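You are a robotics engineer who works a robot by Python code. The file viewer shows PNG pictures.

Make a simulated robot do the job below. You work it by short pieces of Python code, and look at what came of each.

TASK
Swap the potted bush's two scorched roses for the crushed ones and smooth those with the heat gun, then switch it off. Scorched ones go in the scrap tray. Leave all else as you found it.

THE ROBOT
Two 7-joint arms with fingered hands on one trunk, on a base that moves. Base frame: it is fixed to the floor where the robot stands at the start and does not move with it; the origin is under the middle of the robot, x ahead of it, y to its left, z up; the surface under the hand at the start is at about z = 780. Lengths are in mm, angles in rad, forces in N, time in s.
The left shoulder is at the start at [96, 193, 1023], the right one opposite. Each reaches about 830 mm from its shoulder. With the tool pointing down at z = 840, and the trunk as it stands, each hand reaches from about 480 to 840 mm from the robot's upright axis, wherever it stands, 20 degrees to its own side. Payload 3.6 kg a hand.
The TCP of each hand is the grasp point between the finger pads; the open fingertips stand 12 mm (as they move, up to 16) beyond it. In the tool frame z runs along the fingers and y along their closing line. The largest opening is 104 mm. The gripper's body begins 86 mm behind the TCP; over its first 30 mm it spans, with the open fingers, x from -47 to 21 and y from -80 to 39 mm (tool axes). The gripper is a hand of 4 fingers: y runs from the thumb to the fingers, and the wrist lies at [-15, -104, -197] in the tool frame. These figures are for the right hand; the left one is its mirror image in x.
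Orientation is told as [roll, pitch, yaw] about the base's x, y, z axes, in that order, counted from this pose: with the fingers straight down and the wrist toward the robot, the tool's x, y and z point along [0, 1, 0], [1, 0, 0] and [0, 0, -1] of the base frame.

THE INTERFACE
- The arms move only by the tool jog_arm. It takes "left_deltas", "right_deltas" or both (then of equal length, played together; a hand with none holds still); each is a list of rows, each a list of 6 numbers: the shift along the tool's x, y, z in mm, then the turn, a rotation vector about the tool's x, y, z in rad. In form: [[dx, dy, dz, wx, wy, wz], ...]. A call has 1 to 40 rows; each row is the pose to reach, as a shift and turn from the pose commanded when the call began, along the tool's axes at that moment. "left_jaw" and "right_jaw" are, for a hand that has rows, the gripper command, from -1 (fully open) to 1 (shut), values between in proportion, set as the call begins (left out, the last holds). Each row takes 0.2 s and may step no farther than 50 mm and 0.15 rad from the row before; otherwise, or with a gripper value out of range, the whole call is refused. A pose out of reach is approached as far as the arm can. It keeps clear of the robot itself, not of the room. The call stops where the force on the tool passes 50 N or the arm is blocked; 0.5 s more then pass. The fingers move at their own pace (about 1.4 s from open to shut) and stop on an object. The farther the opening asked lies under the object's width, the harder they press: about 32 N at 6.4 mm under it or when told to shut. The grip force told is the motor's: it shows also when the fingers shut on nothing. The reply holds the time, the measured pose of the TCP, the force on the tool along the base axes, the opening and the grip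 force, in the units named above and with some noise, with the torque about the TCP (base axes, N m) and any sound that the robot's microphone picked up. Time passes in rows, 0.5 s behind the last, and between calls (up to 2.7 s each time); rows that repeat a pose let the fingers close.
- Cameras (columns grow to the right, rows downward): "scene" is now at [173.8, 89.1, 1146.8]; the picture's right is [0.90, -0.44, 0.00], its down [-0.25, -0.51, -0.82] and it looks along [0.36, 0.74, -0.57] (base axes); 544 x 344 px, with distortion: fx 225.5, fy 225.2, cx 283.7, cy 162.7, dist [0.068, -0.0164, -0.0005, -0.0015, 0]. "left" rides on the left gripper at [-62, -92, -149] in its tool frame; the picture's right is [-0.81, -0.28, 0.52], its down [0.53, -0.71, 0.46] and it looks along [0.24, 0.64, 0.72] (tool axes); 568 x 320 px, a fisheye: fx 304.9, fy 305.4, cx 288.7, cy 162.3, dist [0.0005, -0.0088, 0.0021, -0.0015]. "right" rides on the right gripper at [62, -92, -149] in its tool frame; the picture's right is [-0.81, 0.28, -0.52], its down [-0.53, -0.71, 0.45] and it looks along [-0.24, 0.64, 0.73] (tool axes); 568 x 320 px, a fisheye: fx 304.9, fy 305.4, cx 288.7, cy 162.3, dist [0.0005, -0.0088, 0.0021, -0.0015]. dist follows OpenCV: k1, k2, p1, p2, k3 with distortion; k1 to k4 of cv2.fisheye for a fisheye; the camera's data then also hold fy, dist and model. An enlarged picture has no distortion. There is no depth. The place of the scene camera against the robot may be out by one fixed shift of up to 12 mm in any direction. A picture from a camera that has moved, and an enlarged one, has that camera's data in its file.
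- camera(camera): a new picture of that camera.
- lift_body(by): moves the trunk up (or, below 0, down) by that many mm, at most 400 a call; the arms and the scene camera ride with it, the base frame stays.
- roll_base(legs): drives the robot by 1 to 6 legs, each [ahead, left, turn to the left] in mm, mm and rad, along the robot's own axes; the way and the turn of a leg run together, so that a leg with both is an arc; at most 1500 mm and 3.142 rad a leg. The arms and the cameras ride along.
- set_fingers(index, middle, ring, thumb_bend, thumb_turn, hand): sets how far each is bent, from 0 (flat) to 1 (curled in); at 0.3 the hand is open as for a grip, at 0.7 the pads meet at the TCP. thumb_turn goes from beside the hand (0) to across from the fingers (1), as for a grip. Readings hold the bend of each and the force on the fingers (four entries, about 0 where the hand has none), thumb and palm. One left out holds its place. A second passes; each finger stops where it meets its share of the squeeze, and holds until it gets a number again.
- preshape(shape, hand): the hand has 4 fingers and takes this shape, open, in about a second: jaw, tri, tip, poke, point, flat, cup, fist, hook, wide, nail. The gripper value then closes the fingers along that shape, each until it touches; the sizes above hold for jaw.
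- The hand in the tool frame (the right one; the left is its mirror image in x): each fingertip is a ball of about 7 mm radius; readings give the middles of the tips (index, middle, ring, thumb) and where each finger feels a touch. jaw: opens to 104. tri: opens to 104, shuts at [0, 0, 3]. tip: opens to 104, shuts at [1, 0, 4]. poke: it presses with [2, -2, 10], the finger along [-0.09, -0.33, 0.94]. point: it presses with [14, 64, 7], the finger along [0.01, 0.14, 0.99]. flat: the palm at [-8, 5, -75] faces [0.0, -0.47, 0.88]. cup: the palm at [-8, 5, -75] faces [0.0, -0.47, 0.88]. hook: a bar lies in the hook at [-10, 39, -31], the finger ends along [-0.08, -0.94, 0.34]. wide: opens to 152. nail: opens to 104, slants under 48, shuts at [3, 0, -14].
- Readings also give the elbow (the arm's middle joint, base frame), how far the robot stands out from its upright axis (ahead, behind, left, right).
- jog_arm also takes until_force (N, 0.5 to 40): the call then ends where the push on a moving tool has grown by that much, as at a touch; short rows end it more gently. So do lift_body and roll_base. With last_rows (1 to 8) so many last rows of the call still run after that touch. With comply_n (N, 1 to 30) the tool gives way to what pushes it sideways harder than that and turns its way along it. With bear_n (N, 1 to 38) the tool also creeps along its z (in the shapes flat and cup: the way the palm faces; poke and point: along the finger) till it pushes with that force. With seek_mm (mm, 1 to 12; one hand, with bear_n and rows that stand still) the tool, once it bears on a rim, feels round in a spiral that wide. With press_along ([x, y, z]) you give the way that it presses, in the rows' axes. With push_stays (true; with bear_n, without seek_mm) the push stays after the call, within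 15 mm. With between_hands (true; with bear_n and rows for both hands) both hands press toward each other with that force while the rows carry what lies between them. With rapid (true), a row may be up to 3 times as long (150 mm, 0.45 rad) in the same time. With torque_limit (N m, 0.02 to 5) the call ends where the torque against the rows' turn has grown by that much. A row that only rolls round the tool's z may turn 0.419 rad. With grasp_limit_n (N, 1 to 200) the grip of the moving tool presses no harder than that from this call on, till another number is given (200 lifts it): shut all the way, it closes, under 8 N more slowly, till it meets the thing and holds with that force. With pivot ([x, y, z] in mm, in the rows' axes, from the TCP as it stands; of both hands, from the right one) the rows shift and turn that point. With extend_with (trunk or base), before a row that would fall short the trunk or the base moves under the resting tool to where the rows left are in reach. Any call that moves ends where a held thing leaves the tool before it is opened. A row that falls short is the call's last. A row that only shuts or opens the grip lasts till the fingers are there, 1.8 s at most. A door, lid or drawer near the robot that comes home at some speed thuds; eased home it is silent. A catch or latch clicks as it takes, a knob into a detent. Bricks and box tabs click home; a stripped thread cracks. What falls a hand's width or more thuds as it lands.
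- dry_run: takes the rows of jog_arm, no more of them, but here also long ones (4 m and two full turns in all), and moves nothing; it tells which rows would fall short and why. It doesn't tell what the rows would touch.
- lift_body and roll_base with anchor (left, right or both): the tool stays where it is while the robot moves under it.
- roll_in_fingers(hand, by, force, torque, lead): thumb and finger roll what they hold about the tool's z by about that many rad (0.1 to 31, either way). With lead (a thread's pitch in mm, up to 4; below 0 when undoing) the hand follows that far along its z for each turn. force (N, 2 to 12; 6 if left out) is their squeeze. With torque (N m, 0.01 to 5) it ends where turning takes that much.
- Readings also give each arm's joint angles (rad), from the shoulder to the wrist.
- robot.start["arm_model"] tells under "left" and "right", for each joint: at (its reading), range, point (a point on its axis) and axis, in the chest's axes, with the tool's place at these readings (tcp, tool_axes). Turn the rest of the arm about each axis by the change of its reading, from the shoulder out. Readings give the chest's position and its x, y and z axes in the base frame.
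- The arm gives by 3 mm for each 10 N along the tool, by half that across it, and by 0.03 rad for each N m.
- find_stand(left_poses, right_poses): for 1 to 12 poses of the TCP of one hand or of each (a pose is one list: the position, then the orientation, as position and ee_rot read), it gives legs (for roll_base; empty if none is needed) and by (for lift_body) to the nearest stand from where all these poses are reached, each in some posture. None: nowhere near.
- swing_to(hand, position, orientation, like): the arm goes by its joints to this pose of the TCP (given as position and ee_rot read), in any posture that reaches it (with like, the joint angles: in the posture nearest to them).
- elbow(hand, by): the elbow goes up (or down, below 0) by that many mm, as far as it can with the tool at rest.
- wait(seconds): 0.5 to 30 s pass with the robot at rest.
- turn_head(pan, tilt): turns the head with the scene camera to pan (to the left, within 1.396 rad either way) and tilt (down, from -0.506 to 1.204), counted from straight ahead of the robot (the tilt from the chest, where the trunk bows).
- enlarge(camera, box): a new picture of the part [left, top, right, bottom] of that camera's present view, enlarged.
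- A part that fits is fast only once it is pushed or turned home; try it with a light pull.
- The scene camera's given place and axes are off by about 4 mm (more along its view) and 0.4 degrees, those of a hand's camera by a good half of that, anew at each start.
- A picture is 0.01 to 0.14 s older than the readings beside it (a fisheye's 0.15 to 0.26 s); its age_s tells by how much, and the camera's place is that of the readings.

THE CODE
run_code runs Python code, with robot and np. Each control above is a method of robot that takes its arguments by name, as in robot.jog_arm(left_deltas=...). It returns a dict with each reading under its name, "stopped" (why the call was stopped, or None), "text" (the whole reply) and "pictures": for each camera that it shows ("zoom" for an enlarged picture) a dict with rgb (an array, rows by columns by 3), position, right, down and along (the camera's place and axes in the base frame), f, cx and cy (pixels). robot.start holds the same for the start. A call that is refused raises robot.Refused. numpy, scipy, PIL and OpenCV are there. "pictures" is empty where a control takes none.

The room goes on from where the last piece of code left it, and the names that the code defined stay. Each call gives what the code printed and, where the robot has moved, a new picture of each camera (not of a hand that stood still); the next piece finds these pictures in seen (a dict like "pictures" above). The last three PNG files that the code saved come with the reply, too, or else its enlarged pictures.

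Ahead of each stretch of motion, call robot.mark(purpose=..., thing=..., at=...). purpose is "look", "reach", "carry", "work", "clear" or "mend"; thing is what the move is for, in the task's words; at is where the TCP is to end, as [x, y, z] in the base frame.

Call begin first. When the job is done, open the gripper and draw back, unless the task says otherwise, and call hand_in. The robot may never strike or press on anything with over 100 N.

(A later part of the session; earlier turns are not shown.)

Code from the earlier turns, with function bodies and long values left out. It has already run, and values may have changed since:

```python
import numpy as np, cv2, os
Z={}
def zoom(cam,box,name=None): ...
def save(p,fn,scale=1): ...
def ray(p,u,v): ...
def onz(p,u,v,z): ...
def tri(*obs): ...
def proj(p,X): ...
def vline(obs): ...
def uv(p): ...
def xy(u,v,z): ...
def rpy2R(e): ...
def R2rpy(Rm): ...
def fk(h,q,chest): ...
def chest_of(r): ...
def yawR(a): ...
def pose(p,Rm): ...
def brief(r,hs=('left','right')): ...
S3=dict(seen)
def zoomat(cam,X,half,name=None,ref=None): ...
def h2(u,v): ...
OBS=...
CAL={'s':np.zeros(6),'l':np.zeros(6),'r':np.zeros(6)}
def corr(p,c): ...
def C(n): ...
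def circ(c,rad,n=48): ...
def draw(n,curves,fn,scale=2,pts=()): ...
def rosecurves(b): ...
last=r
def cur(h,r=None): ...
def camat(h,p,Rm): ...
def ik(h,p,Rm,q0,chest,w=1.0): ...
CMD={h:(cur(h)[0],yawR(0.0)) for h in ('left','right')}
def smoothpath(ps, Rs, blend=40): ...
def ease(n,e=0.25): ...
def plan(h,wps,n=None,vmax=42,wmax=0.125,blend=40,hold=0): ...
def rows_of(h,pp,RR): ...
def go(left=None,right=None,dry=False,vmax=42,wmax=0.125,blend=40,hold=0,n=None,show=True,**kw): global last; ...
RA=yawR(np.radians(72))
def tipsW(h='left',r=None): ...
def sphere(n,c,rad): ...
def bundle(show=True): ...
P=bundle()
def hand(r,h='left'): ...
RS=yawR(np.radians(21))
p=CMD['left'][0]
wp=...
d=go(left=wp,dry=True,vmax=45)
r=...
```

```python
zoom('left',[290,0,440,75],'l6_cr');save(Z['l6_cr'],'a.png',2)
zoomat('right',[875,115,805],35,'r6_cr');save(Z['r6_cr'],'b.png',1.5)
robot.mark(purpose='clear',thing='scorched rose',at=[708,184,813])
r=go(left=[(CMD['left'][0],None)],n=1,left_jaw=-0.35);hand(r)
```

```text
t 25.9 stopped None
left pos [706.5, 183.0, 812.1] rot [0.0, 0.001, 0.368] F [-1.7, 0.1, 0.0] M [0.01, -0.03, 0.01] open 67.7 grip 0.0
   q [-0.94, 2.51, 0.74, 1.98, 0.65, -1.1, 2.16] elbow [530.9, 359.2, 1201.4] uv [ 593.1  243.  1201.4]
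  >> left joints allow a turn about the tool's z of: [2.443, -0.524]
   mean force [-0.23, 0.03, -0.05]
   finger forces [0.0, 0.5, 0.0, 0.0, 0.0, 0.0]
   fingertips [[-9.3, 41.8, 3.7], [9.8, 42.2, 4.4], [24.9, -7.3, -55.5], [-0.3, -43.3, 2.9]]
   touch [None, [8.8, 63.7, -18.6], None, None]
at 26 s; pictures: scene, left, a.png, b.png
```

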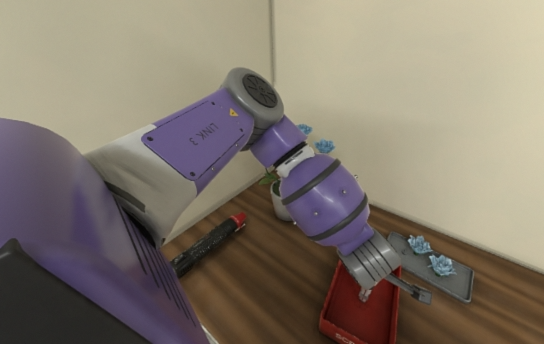

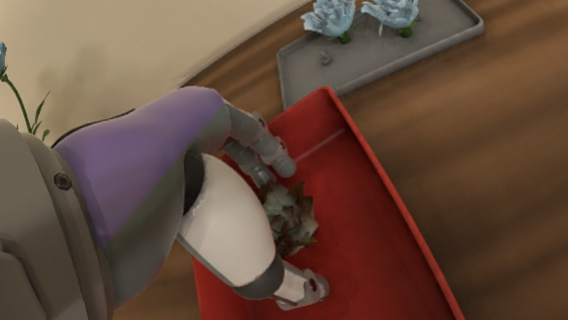

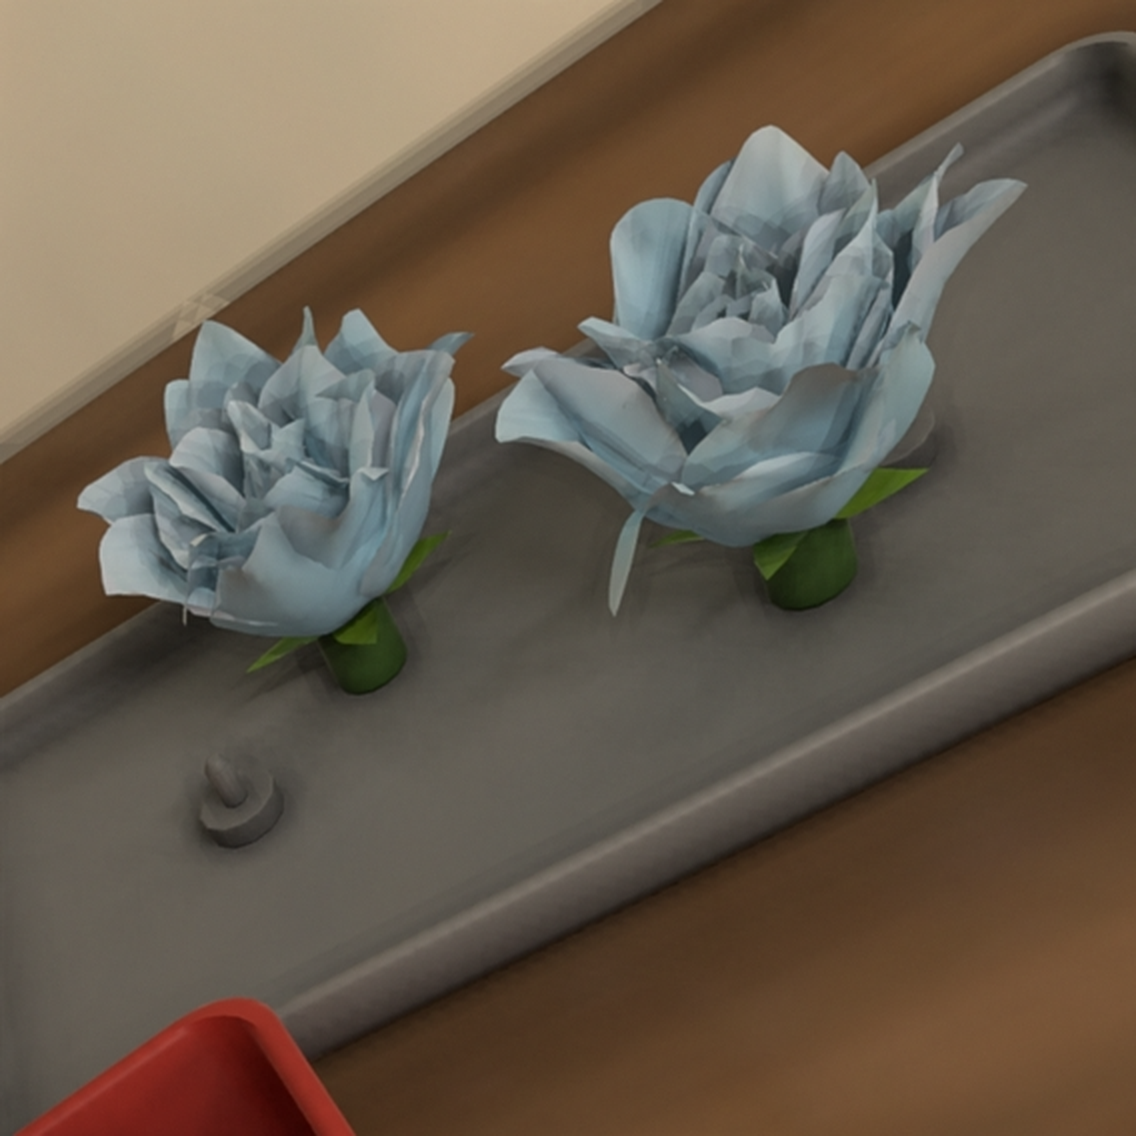

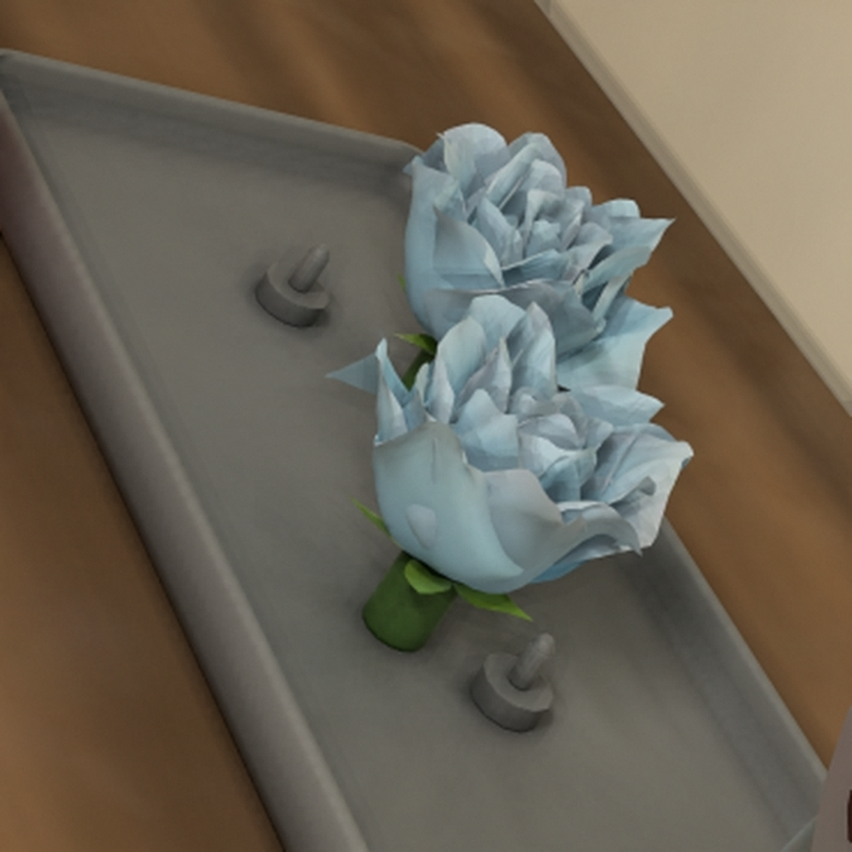

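```python
def hs(u,v,s): return ((u+0.5)/s-0.5,(v+0.5)/s-0.5)
OBS['hip1']+=[('l6_cr',h2(369,664))]
OBS['hip2']+=[('l6_cr',h2(811,573)),('r6_cr',hs(397,622,1.5))]
OBS['pegdisc']+=[('l6_cr',h2(236,797)),('r6_cr',hs(295,283,1.5))]
OBS['pegtip']+=[('l6_cr',h2(218,764)),('r6_cr',hs(320,251,1.5))]
OBS['r2a']+=[('l6_cr',h2(614,615)),('r6_cr',hs(327,376,1.5))]
OBS['r2b']+=[('l6_cr',h2(961,146))]
OBS['r2c']+=[('l6_cr',h2(1026,185))]
P=bundle()
cv=rosecurves(P['hip1'])+rosecurves(P['hip2'])
draw('l6_cr',cv,'a.png',1.5);draw('r6_cr',cv,'b.png',1.5)
RC=yawR(0.0)
g1=P['hip1']+[-1,0,31.5]
wp=[([706,183,885],RS),([g1[0],g1[1],885],RC),(g1,RC)]
d=go(left=wp,dry=True,vmax=40)
```

```text
pegdisc [869.1 163.9 786.5] [0.4, 0.6, 0.6, 0.6, 0.5, 0.5]
pegtip [869.4 163.9 793.5] [0.7, 0.9, 0.7, 0.0, 1.0, 0.4]
r1a [878.6 167.5 818.9] [0.6, 0.3, 0.6]
r2a [847.5 106.7 805.4] [0.1, 0.4, 0.1, 0.2, 0.3, 0.9]
r2b [876.1  60.6 821.6] [0.4, 0.7, 0.7, 0.3, 0.3]
r2c [861.9  57.5 822.7] [0.2, 0.3, 0.4, 0.3, 0.2]
Atip [674.5 555.1 988.7] [0.5, 0.3, 1.1, 0.8, 0.4]
Btip [ 699.8  454.7 1004.3] [0.5, 0.4, 0.4, 0.6, 0.3]
swO [401.1 511.5 827.2] [0.0, 0.0]
swI [412.3 513.7 830.6] [0.1, 0.1]
Ajoint [690.8 530.6 964.3] [0.4, 1.1, 0.9, 0.7, 0.5]
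Bjoint [716.9 430.7 979.3] [0.1, 1.0, 0.7, 0.4, 0.4]
hip1 [889.2 142.5 783.1] [0.2, 0.2, 0.5, 0.3]
hip2 [866.9  84.6 783.8] [0.5, 0.8, 0.1, 0.3, 1.1]
c1 [893.1 142.6 815.4] [0.5, 1.4, 1.1]
c2 [867.3  85.2 823.3] [0.4, 0.9, 1.2]
lf1 [653.9 519.  921.2] [0.4, 0.4, 0.1]
lf2 [709.7 564.  912.4] [0.4, 0.2, 0.8, 0.5]
lf3 [756.5 600.5 938. ] [0.3, 0.3, 0.4]
{'s': array([-3.3, -0. ,  2.8, -3.3,  7.4,  6.6]), 'l': array([ 0. , -1.3,  0.1,  0.4,  1.6,  0.6]), 'r': array([-0.8, -1.1, -1.6, -4.3,  1.6,  1.3])}
11 rows; left hand would fall short: row 8, 9, 10, 11 (row 8: joint 1, 2 at its end (1 is at the shoulder); short by 24.0 mm and 0.052 rad; another posture of the arm reaches the last pose; with extend_with the robot looks for a place from which the rows are in reach)
left fingertips at the last pose, as now bent (base frame): [[930.0, 133.0, 809.0], [930.0, 151.0, 809.0], [881.0, 167.0, 868.0], [845.0, 142.0, 810.0]]
at 27 s; pictures: scene, a.png, b.png
```

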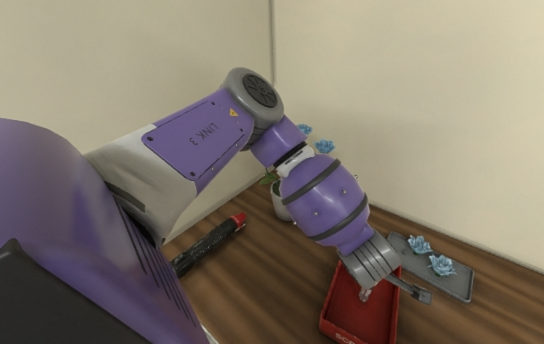

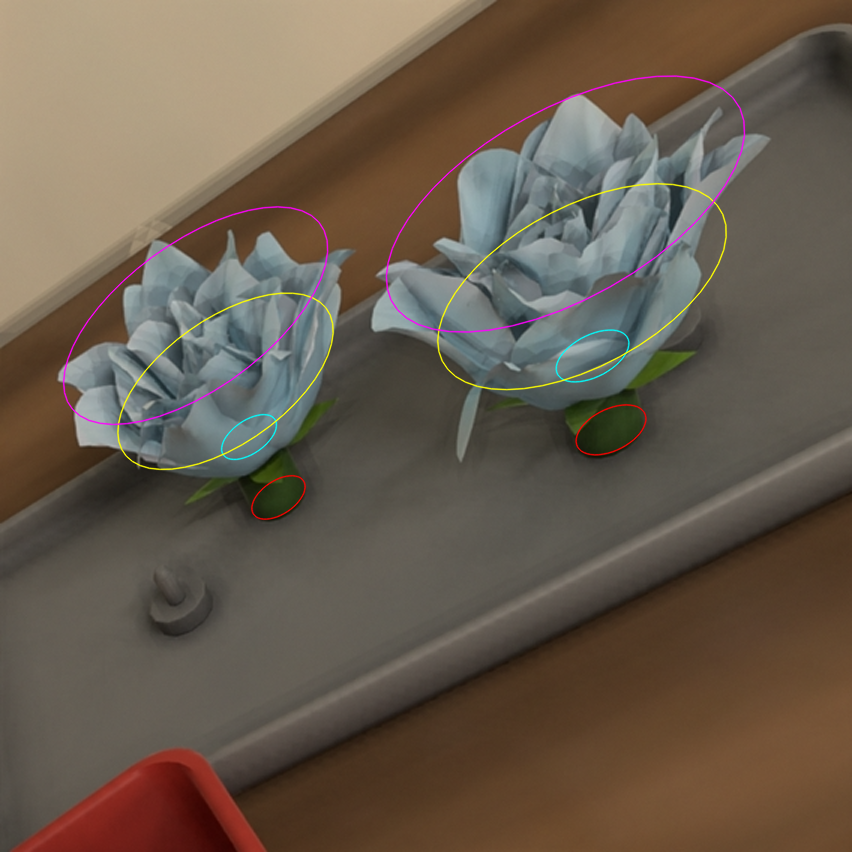

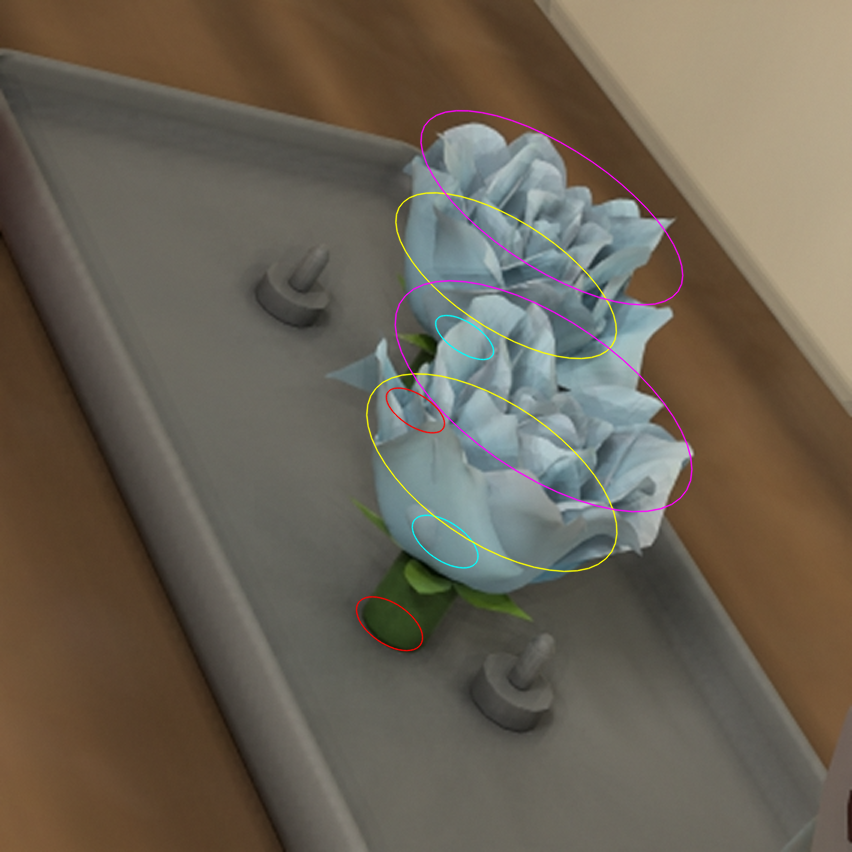

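```python
ch=chest_of(last);qn=np.array(last['left_joint angles'])
RB=yawR(np.radians(42))
def sim(q0,q1,n=9):
    for s_ in np.linspace(0,1,n):
        t_,R_,pts,_=fk('left',q0+(q1-q0)*s_,ch)
        print('  tcp',t_,'z',np.round(R_[:,2],2).tolist(),'elbow',pts[3],'v',round(uv(pts[3])[1]),'wrist',pts[5])
q0,e=ik('left',np.array([700,200,930.]),RS,qn,ch);print('q0',np.round(q0,2).tolist(),e)
for nm,p_,R_,qs in [('c1',[888,142,900.],RC,[1.3,.3,-.4,1.1,.4,-1.3,.2]),('B',[717,431,1075.],RB,[1.5,1.0,-.7,1.8,.9,-1.6,.8]),('B2',[717,431,1075.],RB,[1.0,.9,0,1.8,.5,-1.9,.8])]:
    q1,e=ik('left',np.array(p_),R_,np.array(qs),ch);print(nm,np.round(q1,2).tolist(),e);sim(q0,q1)
```

```text
q0 [-0.62, 2.35, 0.78, 2.17, 0.91, -1.16, 1.93] 0.004009884105382042
c1 [1.34, 0.21, -0.45, 1.24, 0.29, -1.37, 0.35] 0.0022408316660598258
  tcp [700. 200. 930.] z [0.0, 0.0, -1.0] elbow [ 486.2  400.2 1273.9] v 292 wrist [ 597.1  176.7 1127.3]
  tcp [742.3 354.4 997.9] z [0.15, 0.13, -0.98] elbow [ 410.3  456.2 1277.2] v 363 wrist [ 618.3  285.4 1170.8]
  tcp [ 724.3  488.3 1027.8] z [0.19, 0.21, -0.96] elbow [ 340.6  491.9 1241.2] v 412 wrist [ 605.3  387.4 1188.1]
  tcp [ 685.7  573.7 1001.5] z [0.15, 0.2, -0.97] elbow [ 296.3  504.3 1174.7] v 433 wrist [ 582.7  463.  1166.3]
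  tcp [668.2 593.6 932.8] z [0.1, 0.1, -0.99] elbow [ 289.5  492.1 1095. ] v 423 wrist [ 578.3  496.1 1112.9]
  tcp [693.7 545.3 858. ] z [0.04, -0.02, -1.0] elbow [ 321.8  456.4 1023. ] v 381 wrist [ 608.8  478.  1053.7]
  tcp [756.8 440.1 816. ] z [-0.02, -0.11, -0.99] elbow [383.9 399.9 978.1] v 313 wrist [ 670.2  408.7 1019.9]
  tcp [831.8 298.2 830. ] z [-0.05, -0.11, -0.99] elbow [458.1 327.  971.9] v 226 wrist [ 739.3  296.7 1033.6]
  tcp [888. 142. 900.] z [-0.0, 0.0, -1.0] elbow [ 523.   243.6 1005.5] v 132 wrist [ 783.5  157.  1097.2]
B [1.52, 1.2, -0.62, 1.83, 0.87, -1.79, 1.04] 0.002160710798995448
  tcp [700. 200. 930.] z [0.0, 0.0, -1.0] elbow [ 486.2  400.2 1273.9] v 292 wrist [ 597.1  176.7 1127.3]
  tcp [725.5 314.3 996.6] z [0.11, 0.15, -0.98] elbow [ 431.   433.8 1301.1] v 336 wrist [ 608.7  244.  1174. ]
  tcp [ 715.2  410.7 1049.6] z [0.14, 0.24, -0.96] elbow [ 375.1  461.8 1303.5] v 375 wrist [ 602.4  307.4 1212.8]
  tcp [ 687.1  481.3 1076.4] z [0.13, 0.26, -0.96] elbow [ 328.7  483.2 1283.5] v 406 wrist [ 587.   361.3 1236.6]
  tcp [ 660.7  521.6 1077.8] z [0.1, 0.22, -0.97] elbow [ 300.1  497.3 1247.6] v 425 wrist [ 573.1  401.1 1244.6]
  tcp [ 650.2  531.8 1064.4] z [0.07, 0.14, -0.99] elbow [ 294.3  503.8 1205.3] v 433 wrist [ 569.8  423.2 1242.7]
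  tcp [ 659.9  515.5 1051.6] z [0.05, 0.06, -1.0] elbow [ 311.4  502.3 1167.1] v 428 wrist [ 580.7  425.6 1240.5]
  tcp [ 685.4  479.3 1052.6] z [0.02, -0.0, -1.0] elbow [ 347.4  493.1 1142.8] v 412 wrist [ 603.2  408.1 1248.1]
  tcp [ 717.  431. 1075.] z [0.0, 0.0, -1.0] elbow [ 394.3  476.5 1139.3] v 386 wrist [ 629.3  372.3 1272.2]
B2 [1.28, 0.9, -0.15, 1.83, 0.55, -2.01, 0.77] 0.004463412827530607
  tcp [700. 200. 930.] z [0.0, 0.0, -1.0] elbow [ 486.2  400.2 1273.9] v 292 wrist [ 597.1  176.7 1127.3]
  tcp [ 732.   315.3 1005. ] z [0.14, 0.16, -0.98] elbow [ 427.9  440.1 1291.9] v 343 wrist [ 608.6  245.  1177.8]
  tcp [ 723.5  415.8 1064.2] z [0.19, 0.27, -0.94] elbow [ 370.7  471.4 1283.8] v 386 wrist [ 601.3  309.2 1218.2]
  tcp [ 693.3  491.9 1094.3] z [0.17, 0.32, -0.93] elbow [ 325.5  492.7 1252.5] v 416 wrist [ 584.6  364.  1242.1]
  tcp [ 662.8  537.6 1095.1] z [0.13, 0.3, -0.95] elbow [ 301.   503.1 1205.6] v 431 wrist [ 569.7  404.7 1249.1]
  tcp [ 648.3  550.8 1077.8] z [0.09, 0.22, -0.97] elbow [ 301.7  502.4 1153.1] v 430 wrist [ 565.7  427.6 1245.3]
  tcp [ 656.1  533.8 1059.1] z [0.06, 0.12, -0.99] elbow [ 327.8  490.4 1106.5] v 413 wrist [ 577.   430.2 1240.9]
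  tcp [ 682.7  491.5 1054.8] z [0.03, 0.04, -1.0] elbow [ 374.3  467.6 1076.2] v 381 wrist [ 601.1  411.6 1247.1]
  tcp [ 717.  431. 1075.] z [0.0, 0.0, -1.0] elbow [ 432.5  434.7 1069.3] v 337 wrist [ 629.3  372.3 1272.2]
at 27 s; pictures: none, as the robot has not moved
```

```python
robot.mark(purpose='reach',thing='second scorched rose',at=[717,431,1100])
wp=[([703,182,900],RS),([630,350,1070],yawR(np.radians(35))),([620,440,1120],RB)]
d=go(left=wp,dry=True,vmax=45)
if 'every row is in reach' in d['text']:
    r=go(left=wp,vmax=45)
    ch=chest_of(last);qn=np.array(last['left_joint angles'])
    for nm,p_,R_,qs in [('B',[705,428,1100.],RB,[1.8,1.2,-.9,1.8,1.0,-1.6,1.1]),('B',[705,428,1100.],RB,[1.5,1.0,-.7,1.8,.9,-1.6,.8])]:
        q1,e=ik('left',np.array(p_),R_,np.array(qs),ch);print(nm,np.round(q1,2).tolist(),e);sim(qn,q1)
```

```text
12 rows; every row is in reach
left fingertips at the last pose, as now bent (base frame): [[657.0, 461.0, 1115.0], [644.0, 474.0, 1115.0], [597.0, 453.0, 1174.0], [587.0, 411.0, 1116.0]]
t 29.5 stopped None
left pos [618.1, 438.9, 1118.4] rot [-0.004, 0.002, 0.734] F [0.1, -0.2, 0.4] M [0.0, -0.03, 0.0] open 67.8 grip 0.0
   q [0.11, 1.58, 0.83, 2.1, 1.2, -1.74, 1.14] elbow [297.9, 505.8, 1197.3] uv [ 395.1  434.2 1197.3]
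  >> left joints allow a turn about the tool's z of: [3.491, -2.443]
B [1.81, 1.28, -0.92, 1.86, 1.0, -1.76, 1.1] 0.0009105653956805502
  tcp [ 619.3  439.3 1118.3] z [0.0, -0.0, -1.0] elbow [ 296.8  504.  1198.7] v 433 wrist [ 531.4  381.2 1315.7]
  tcp [ 619.9  451.9 1109.9] z [0.0, -0.03, -1.0] elbow [ 294.7  504.5 1187.4] v 434 wrist [ 534.   395.8 1308.7]
  tcp [ 624.   458.9 1100.4] z [0.0, -0.06, -1.0] elbow [ 297.5  504.2 1175.7] v 433 wrist [ 539.5  406.2 1300.6]
  tcp [ 632.   460.4 1091.3] z [0.0, -0.08, -1.0] elbow [ 305.   503.  1165.3] v 430 wrist [ 548.2  411.7 1292.9]
  tcp [ 643.5  457.2 1084.3] z [0.0, -0.1, -1.0] elbow [ 316.7  500.9 1157.7] v 426 wrist [ 559.9  411.8 1286.8]
  tcp [ 657.8  450.6 1080.9] z [-0.0, -0.1, -0.99] elbow [ 331.6  498.  1154.1] v 420 wrist [ 573.9  406.7 1283.5]
  tcp [ 673.6  442.3 1082. ] z [-0.0, -0.09, -1.0] elbow [ 348.5  494.2 1155.6] v 413 wrist [ 589.   397.1 1284. ]
  tcp [ 689.8  434.1 1088.2] z [-0.0, -0.05, -1.0] elbow [ 365.7  489.8 1162.7] v 405 wrist [ 603.9  384.2 1288.6]
  tcp [ 705.  428. 1100.] z [0.0, 0.0, -1.0] elbow [ 381.5  484.9 1175.5] v 397 wrist [ 617.3  369.3 1297.2]
B [1.57, 1.2, -0.6, 1.86, 0.9, -1.86, 1.03] 0.002221326341976735
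  tcp [ 619.3  439.3 1118.3] z [0.0, -0.0, -1.0] elbow [ 296.8  504.  1198.7] v 433 wrist [ 531.4  381.2 1315.7]
  tcp [ 618.   455.8 1111.1] z [0.01, -0.02, -1.0] elbow [ 293.8  504.6 1184.6] v 434 wrist [ 532.1  397.8 1309.3]
  tcp [ 620.3  466.  1102. ] z [0.01, -0.05, -1.0] elbow [ 296.   504.1 1169.9] v 433 wrist [ 536.   410.  1301.5]
  tcp [ 626.8  470.  1092.8] z [0.01, -0.07, -1.0] elbow [ 303.5  502.5 1156.1] v 430 wrist [ 543.5  417.1 1293.6]
  tcp [ 637.4  468.4 1085.3] z [0.01, -0.08, -1.0] elbow [ 316.   499.7 1144.9] v 424 wrist [ 554.7  418.4 1287. ]
  tcp [ 651.7  462.  1081.2] z [0.0, -0.09, -1.0] elbow [ 332.6  495.7 1137.5] v 417 wrist [ 568.8  413.9 1283.3]
  tcp [ 668.6  452.2 1081.7] z [-0.0, -0.08, -1.0] elbow [ 352.1  490.6 1134.9] v 408 wrist [ 584.9  403.7 1283.4]
  tcp [ 686.8  440.3 1087.8] z [-0.0, -0.05, -1.0] elbow [ 373.3  484.5 1138.1] v 398 wrist [ 601.5  388.5 1288. ]
  tcp [ 705.  428. 1100.] z [0.0, 0.0, -1.0] elbow [ 394.6  477.4 1147.3] v 387 wrist [ 617.3  369.3 1297.2]
at 29 s; pictures: scene, left
```

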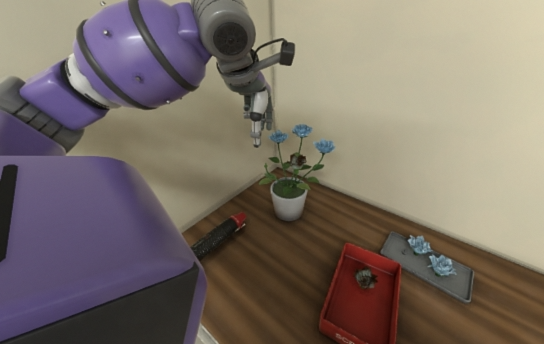

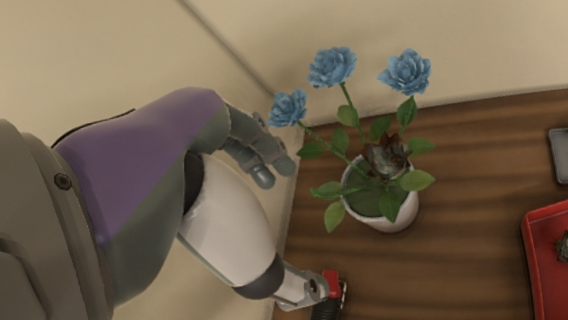

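```python
zoomat('scene',[691,531,968],20,'s7_A');zoomat('right',[691,531,968],22,'r7_A');zoomat('left',[745,490,1000],85,'l7_A')
cv=[circ(P['Ajoint'],5),circ(P['Ajoint']+[0,0,10],2)]
draw('s7_A',cv,'a.png',2);draw('r7_A',cv,'b.png',2)
draw('l7_A',cv+[circ([810,504,1058],30),circ([817,424,1034],30),circ([780,577,1024],30)]+rosecurves(P['Bjoint']),'c.png',2)
tgt=np.array([712,429,1092.])
r=robot.swing_to(hand='left',position=tgt.tolist(),orientation=R2rpy(RB).tolist(),like=[1.57,1.2,-0.6,1.86,0.9,-1.86,1.03]);last=r;brief(r,('left',))
CMD['left']=(tgt,RB)
```

```text
t 32.6 stopped None
left pos [712.6, 427.9, 1091.6] rot [0.001, -0.003, 0.735] F [-0.2, 0.6, 0.5] M [-0.02, -0.02, -0.02] open 67.8 grip 0.0
   q [0.04, 1.96, 0.64, 1.83, 1.33, -1.39, 1.25] elbow [358.3, 474.2, 1267.5] uv [ 447.7  390.9 1267.5]
at 33 s; pictures: scene, left, a.png, b.png, c.png
```

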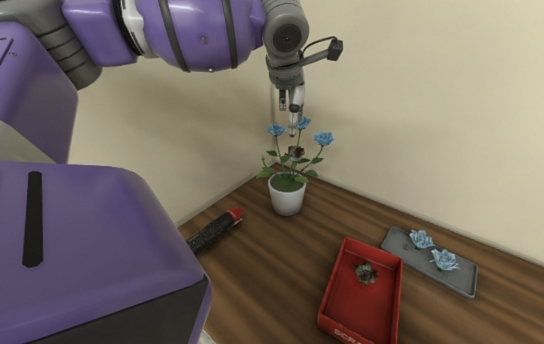

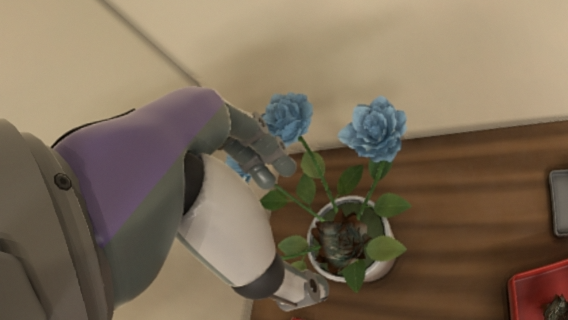

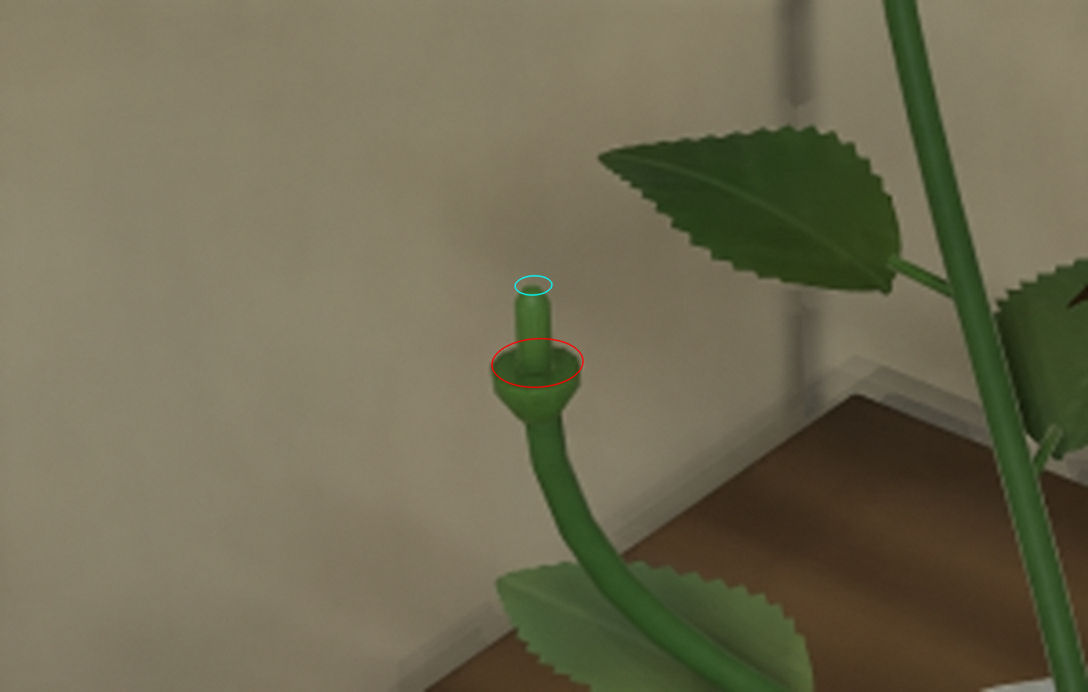

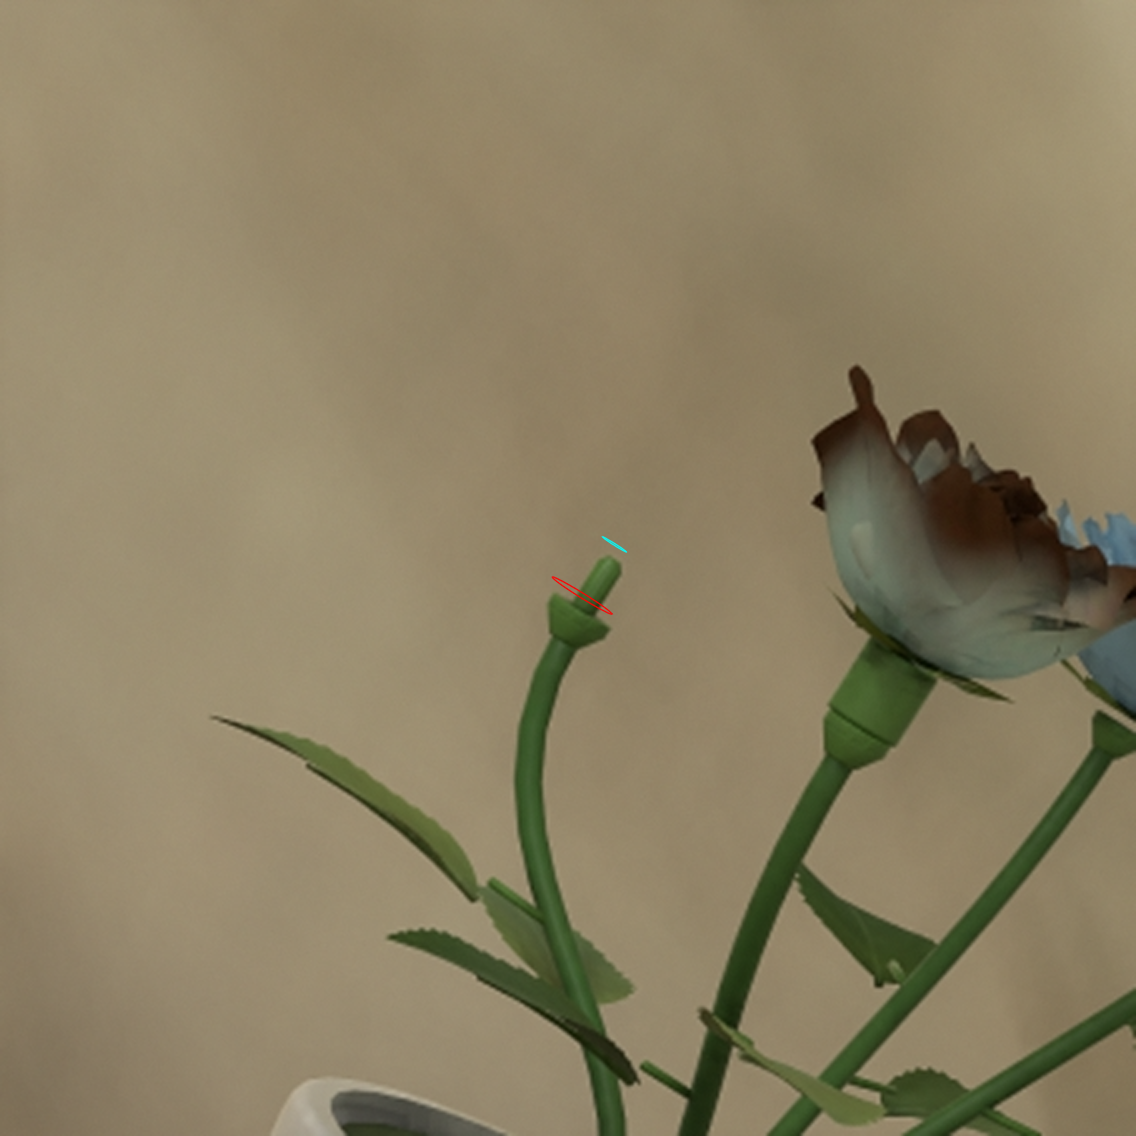

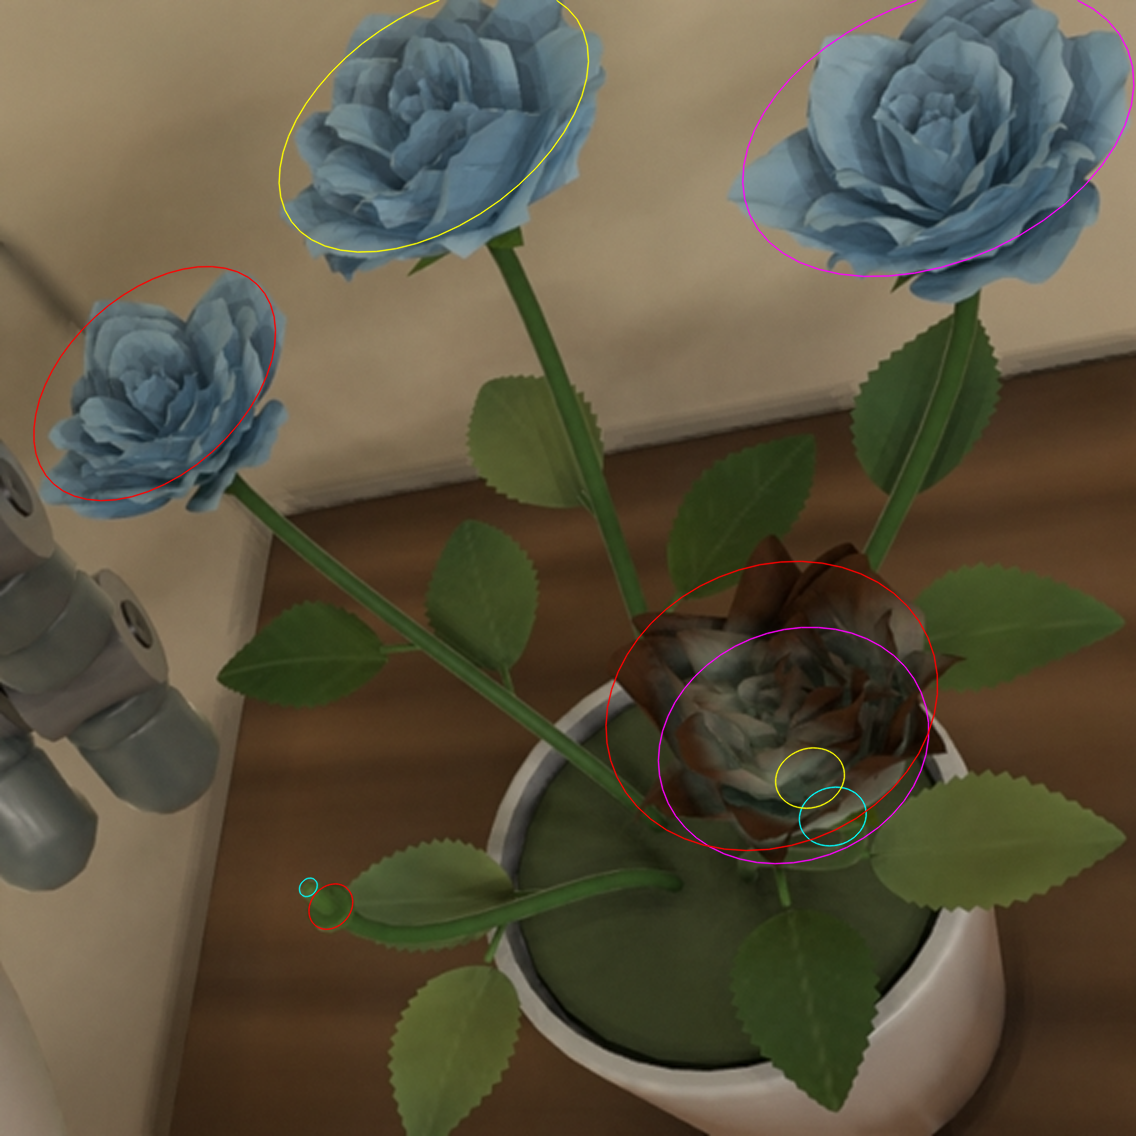

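```python
OBS['Ajoint']=[o for o in OBS['Ajoint'] if o[0] not in ('s3_A','s2_scor')]+[('s7_A',h2(535,370)),('r7_A',h2(579,611)),('l7_A',h2(331,908))]
OBS['Apin']=[('s7_A',h2(532,291)),('r7_A',h2(612,560)),('l7_A',h2(309,888))]
OBS['Bjoint']=[o for o in OBS['Bjoint'] if o[0] not in ('s3_A','s2_scor')]+[('r7_A',h2(862,727))]
OBS['lf1']+=[('r7_A',h2(211,717))]
OBS['lf3']+=[('l7_A',h2(218,679)),('s7_A',h2(598,157))]
P=bundle(False)
for k in ('Ajoint','Apin','Bjoint','hip1','hip2','lf1','lf3'): print(k,*tri(*[(C(n),*px) for n,px in OBS[k]]))
print(last['chest position'])
```

```text
{'s': array([-2.6,  0.3,  3.5, -3. ,  6.8,  6.8]), 'l': array([-0. , -1.7,  0.6, -0.8,  2.3, -0.4]), 'r': array([-1. , -0.2, -1.3, -2.3,  1.5,  2.4])}
Ajoint [690.5 530.3 963.6] [1.2, 1.0, 2.1, 0.3, 1.2, 0.1]
Apin [691.3 531.1 972.6] [0.2, 0.1, 0.1]
Bjoint [718.  431.1 978.5] [1.3, 0.4, 2.3, 1.9]
hip1 [889.  142.7 783.3] [0.2, 0.3, 0.6, 0.2]
hip2 [866.7  84.9 784. ] [0.5, 0.7, 0.2, 0.2, 1.0]
lf1 [654.5 519.5 919.5] [0.8, 0.2, 0.9, 0.9]
lf3 [755.2 600.9 936.7] [1.8, 1.2, 1.3, 2.2, 2.1]
[257.1, 0.2, 1167.2]
at 33 s; pictures: none, as the robot has not moved
```

```python
robot.mark(purpose='reach',thing='second scorched rose',at=[717,431,1010])
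r=go(left=[([716.6,431.4,1060],None),([716.6,431.4,1010.5],None)],vmax=22,blend=20,left_jaw=-0.28)
r=go(left=[(CMD['left'][0],None)],n=1,left_jaw=1.0,grasp_limit_n=14);hand(r)
if 33<r['left_opening']<46:
    robot.mark(purpose='work',thing='second scorched rose',at=[717,431,1028])
    p=CMD['left'][0]
    r=go(left=[(p+[0,0,18],None)],n=8,until_force=9);hand(r)
zoomat('scene',[717,431,1000],25,'s8_B');zoomat('right',[717,431,1000],30,'r8_B');zoomat('left',[717,431,1010],80,'l8_B')
save(Z['s8_B'],'a.png',1.5);save(Z['r8_B'],'b.png',1.5);save(Z['l8_B'],'c.png',1.5)
```

```text
t 33.9 stopped None
left pos [716.1, 430.3, 1009.7] rot [0.001, -0.003, 0.735] F [-0.7, -0.2, 0.1] M [0.02, 0.02, 0.0] open 65.7 grip 0.1
   q [-0.09, 1.92, 0.56, 1.89, 1.18, -1.24, 1.38] elbow [361.8, 481.6, 1245.5] uv [ 452.7  397.4 1245.5]
  >> left joints allow a turn about the tool's z of: [2.793, -2.269]
t 36.5 stopped None
left pos [717.4, 431.7, 1010.2] rot [0.001, -0.003, 0.735] F [-0.5, -0.1, -0.4] M [0.05, 0.02, 0.0] open 33.9 grip 14.1
   q [-0.09, 1.92, 0.56, 1.89, 1.18, -1.24, 1.38] elbow [361.8, 481.6, 1245.5] uv [ 452.7  397.4 1245.5]
  >> left joints allow a turn about the tool's z of: [2.793, -2.094]
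   mean force [0.02, 0.29, 0.11]
   finger forces [6.8, 6.5, 0.1, 0.0, 13.3, 0.0]
   fingertips [[-8.1, 22.9, 3.5], [7.4, 23.7, 4.1], [24.6, -5.6, -64.7], [-0.1, -25.9, 3.6]]
   touch [[-8.5, 19.4, 2.7], [7.4, 18.8, 2.2], None, [0.4, -21.9, 1.3]]
t 39.0 stopped None
left pos [717.5, 432.3, 1028.5] rot [0.001, -0.003, 0.735] F [-0.3, -1.0, 0.4] M [-0.01, 0.03, 0.01] open 32.8 grip 14.3
   q [-0.06, 1.93, 0.57, 1.87, 1.22, -1.27, 1.35] elbow [362.5, 477.3, 1247.7] uv [ 452.5  393.1 1247.7]
  >> left joints allow a turn about the tool's z of: [2.618, -2.094]
  >> heard: pop
   finger forces [6.6, 6.2, 0.0, 0.0, 13.0, 0.0]
   fingertips [[-8.1, 22.9, 3.5], [7.4, 23.7, 4.1], [25.1, -4.7, -65.1], [-0.1, -25.9, 3.6]]
   touch [[-9.4, 19.0, 3.2], [7.9, 17.7, 1.8], None, [-0.6, -21.4, 0.7]]
at 39 s; pictures: scene, left, a.png, b.png, c.png
```

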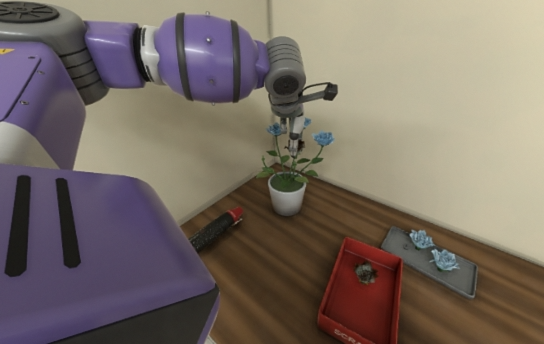

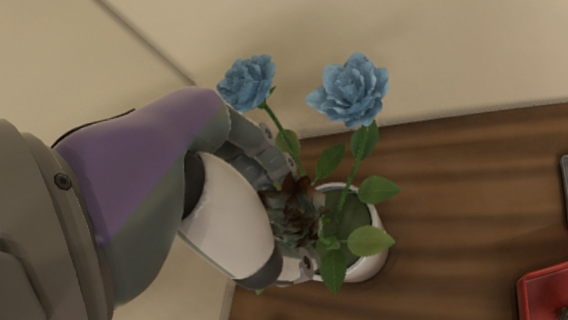

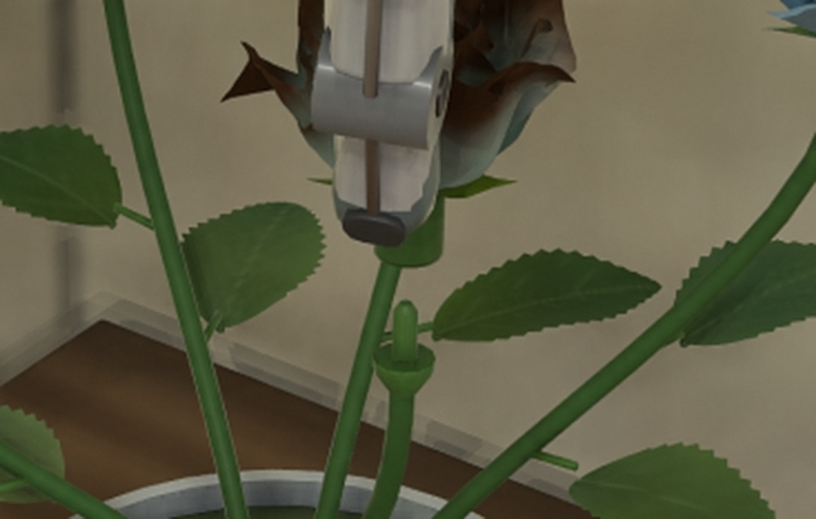

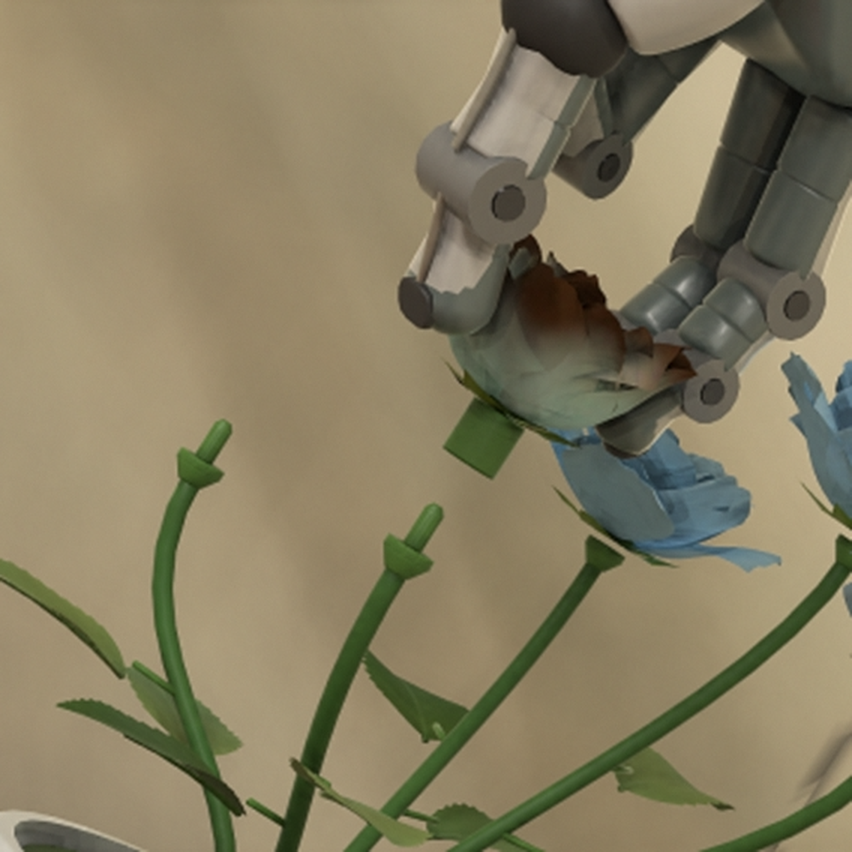

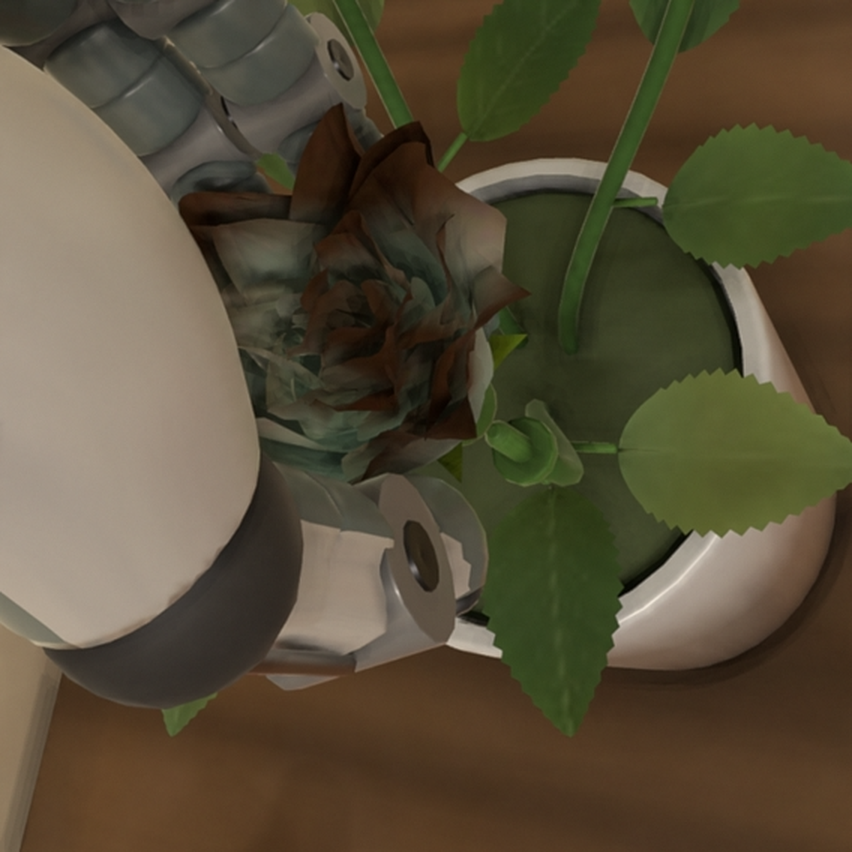

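```python
OBS['Bjoint']+=[('r8_B',hs(408,550,1.5)),('s8_B',hs(404,358,1.5)),('l8_B',hs(524,451,1.5))]
OBS['Bpin']=[('r8_B',hs(434,507,1.5)),('s8_B',hs(405,304,1.5)),('l8_B',hs(497,432,1.5))]
robot.mark(purpose='carry',thing='second scorched rose',at=[645,160,815])
r=go(left=[([708,431,1052],None),([612,440,1058],None)],vmax=35)
r=robot.elbow(hand='left',by=-140);last=r;brief(r,('left',));hand(r)
```

```text
t 40.4 stopped None
left pos [611.1, 440.2, 1058.0] rot [-0.004, -0.004, 0.733] F [0.6, -0.5, -1.0] M [-0.03, 0.06, -0.01] open 32.8 grip 13.8
   q [0.32, 1.43, 0.63, 2.2, 1.08, -1.78, 1.12] elbow [294.8, 506.8, 1128.5] uv [ 392.2  435.8 1128.5]
  >> left joints allow a turn about the tool's z of: [3.84, -2.443]
t 41.6 stopped None
left pos [611.4, 440.0, 1057.3] rot [0.001, -0.001, 0.734] F [0.8, 0.0, 0.1] M [0.01, 0.01, -0.01] open 32.8 grip 13.9
   q [0.76, 1.24, 0.33, 2.19, 0.95, -1.98, 1.0] elbow [326.4, 488.8, 1076.5] uv [ 419.5  411.7 1076.5]
  >> left hand out of reach, approached as far as the arm can: row 1
   finger forces [6.6, 6.1, 0.0, 0.0, 12.9, 0.0]
   fingertips [[-8.1, 22.9, 3.5], [7.4, 23.7, 4.1], [25.1, -4.7, -65.1], [-0.1, -25.9, 3.6]]
   touch [[-8.5, 19.2, 3.4], [8.2, 17.7, 1.8], None, [-0.3, -20.7, 1.8]]
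at 42 s; pictures: scene, left
```

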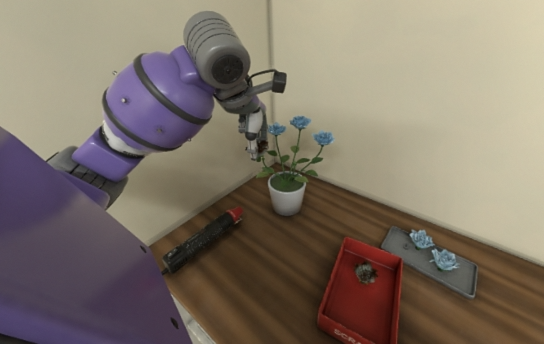

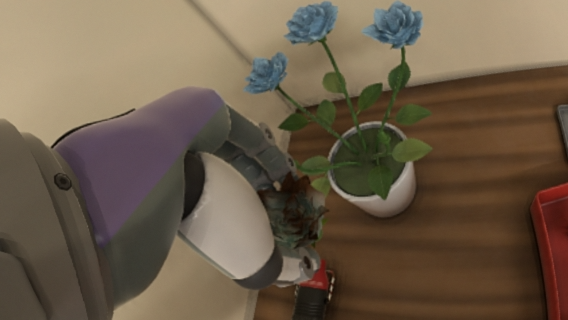

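```python
sp=corr(seen['scene'],CAL['s'])
print([onz(sp,*px,822) for px in [(346,238),(403,259),(318,319)]],onz(sp,366,272,805))
g1=P['hip1']+[-1,0,31.5]
wp=[([625,260,930],yawR(np.radians(28))),([640,158,885],RS),([640,158,830],RS)]
d=go(left=wp+[([640,158,890],RS),([g1[0],g1[1],890],RC),(g1,RC)],dry=True,vmax=45)
if 'every row is in reach' in d['text']:
    r=go(left=wp,vmax=45)
    robot.mark(purpose='clear',thing='second scorched rose',at=[640,158,830])
    r=go(left=[(CMD['left'][0],None)],n=1,left_jaw=-0.28);hand(r)
```

```text
[array([746.3, 267.5, 822. ]), array([794.3, 147.9, 822. ]), array([554.5, 195.9, 822. ])] [714.3 189.8 805. ]
21 rows; every row is in reach
left fingertips at the last pose, as now bent (base frame): [[911.0, 134.0, 811.0], [911.0, 151.0, 811.0], [883.0, 168.0, 880.0], [862.0, 143.0, 812.0]]
t 44.3 stopped None
left pos [640.2, 157.2, 829.6] rot [0.002, -0.002, 0.364] F [1.2, 0.0, 0.3] M [0.03, 0.02, 0.06] open 32.7 grip 13.8
   q [1.06, 0.76, -0.95, 2.31, 0.26, -1.82, 1.4] elbow [417.4, 387.8, 958.7] uv [487.9 294.2 958.7]
  >> left joints allow a turn about the tool's z of: [4.538, -0.175]
t 45.7 stopped None
left pos [639.2, 156.7, 830.5] rot [0.001, -0.002, 0.364] F [-0.1, -0.3, 0.0] M [0.0, 0.02, -0.05] open 65.5 grip 0.0
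   q [1.06, 0.76, -0.95, 2.31, 0.26, -1.82, 1.4] elbow [415.8, 390.3, 960.2] uv [486.8 297.  960.2]
  >> left joints allow a turn about the tool's z of: [4.538, -0.175]
   mean force [-0.02, 0.13, -0.05]
   finger forces [0.0, 0.0, 0.0, 0.0, 0.0, 0.0]
   fingertips [[-8.7, 41.6, 3.6], [8.3, 40.7, 4.2], [25.4, -6.9, -55.8], [-0.5, -42.8, 2.9]]
at 46 s; pictures: scene, left
```

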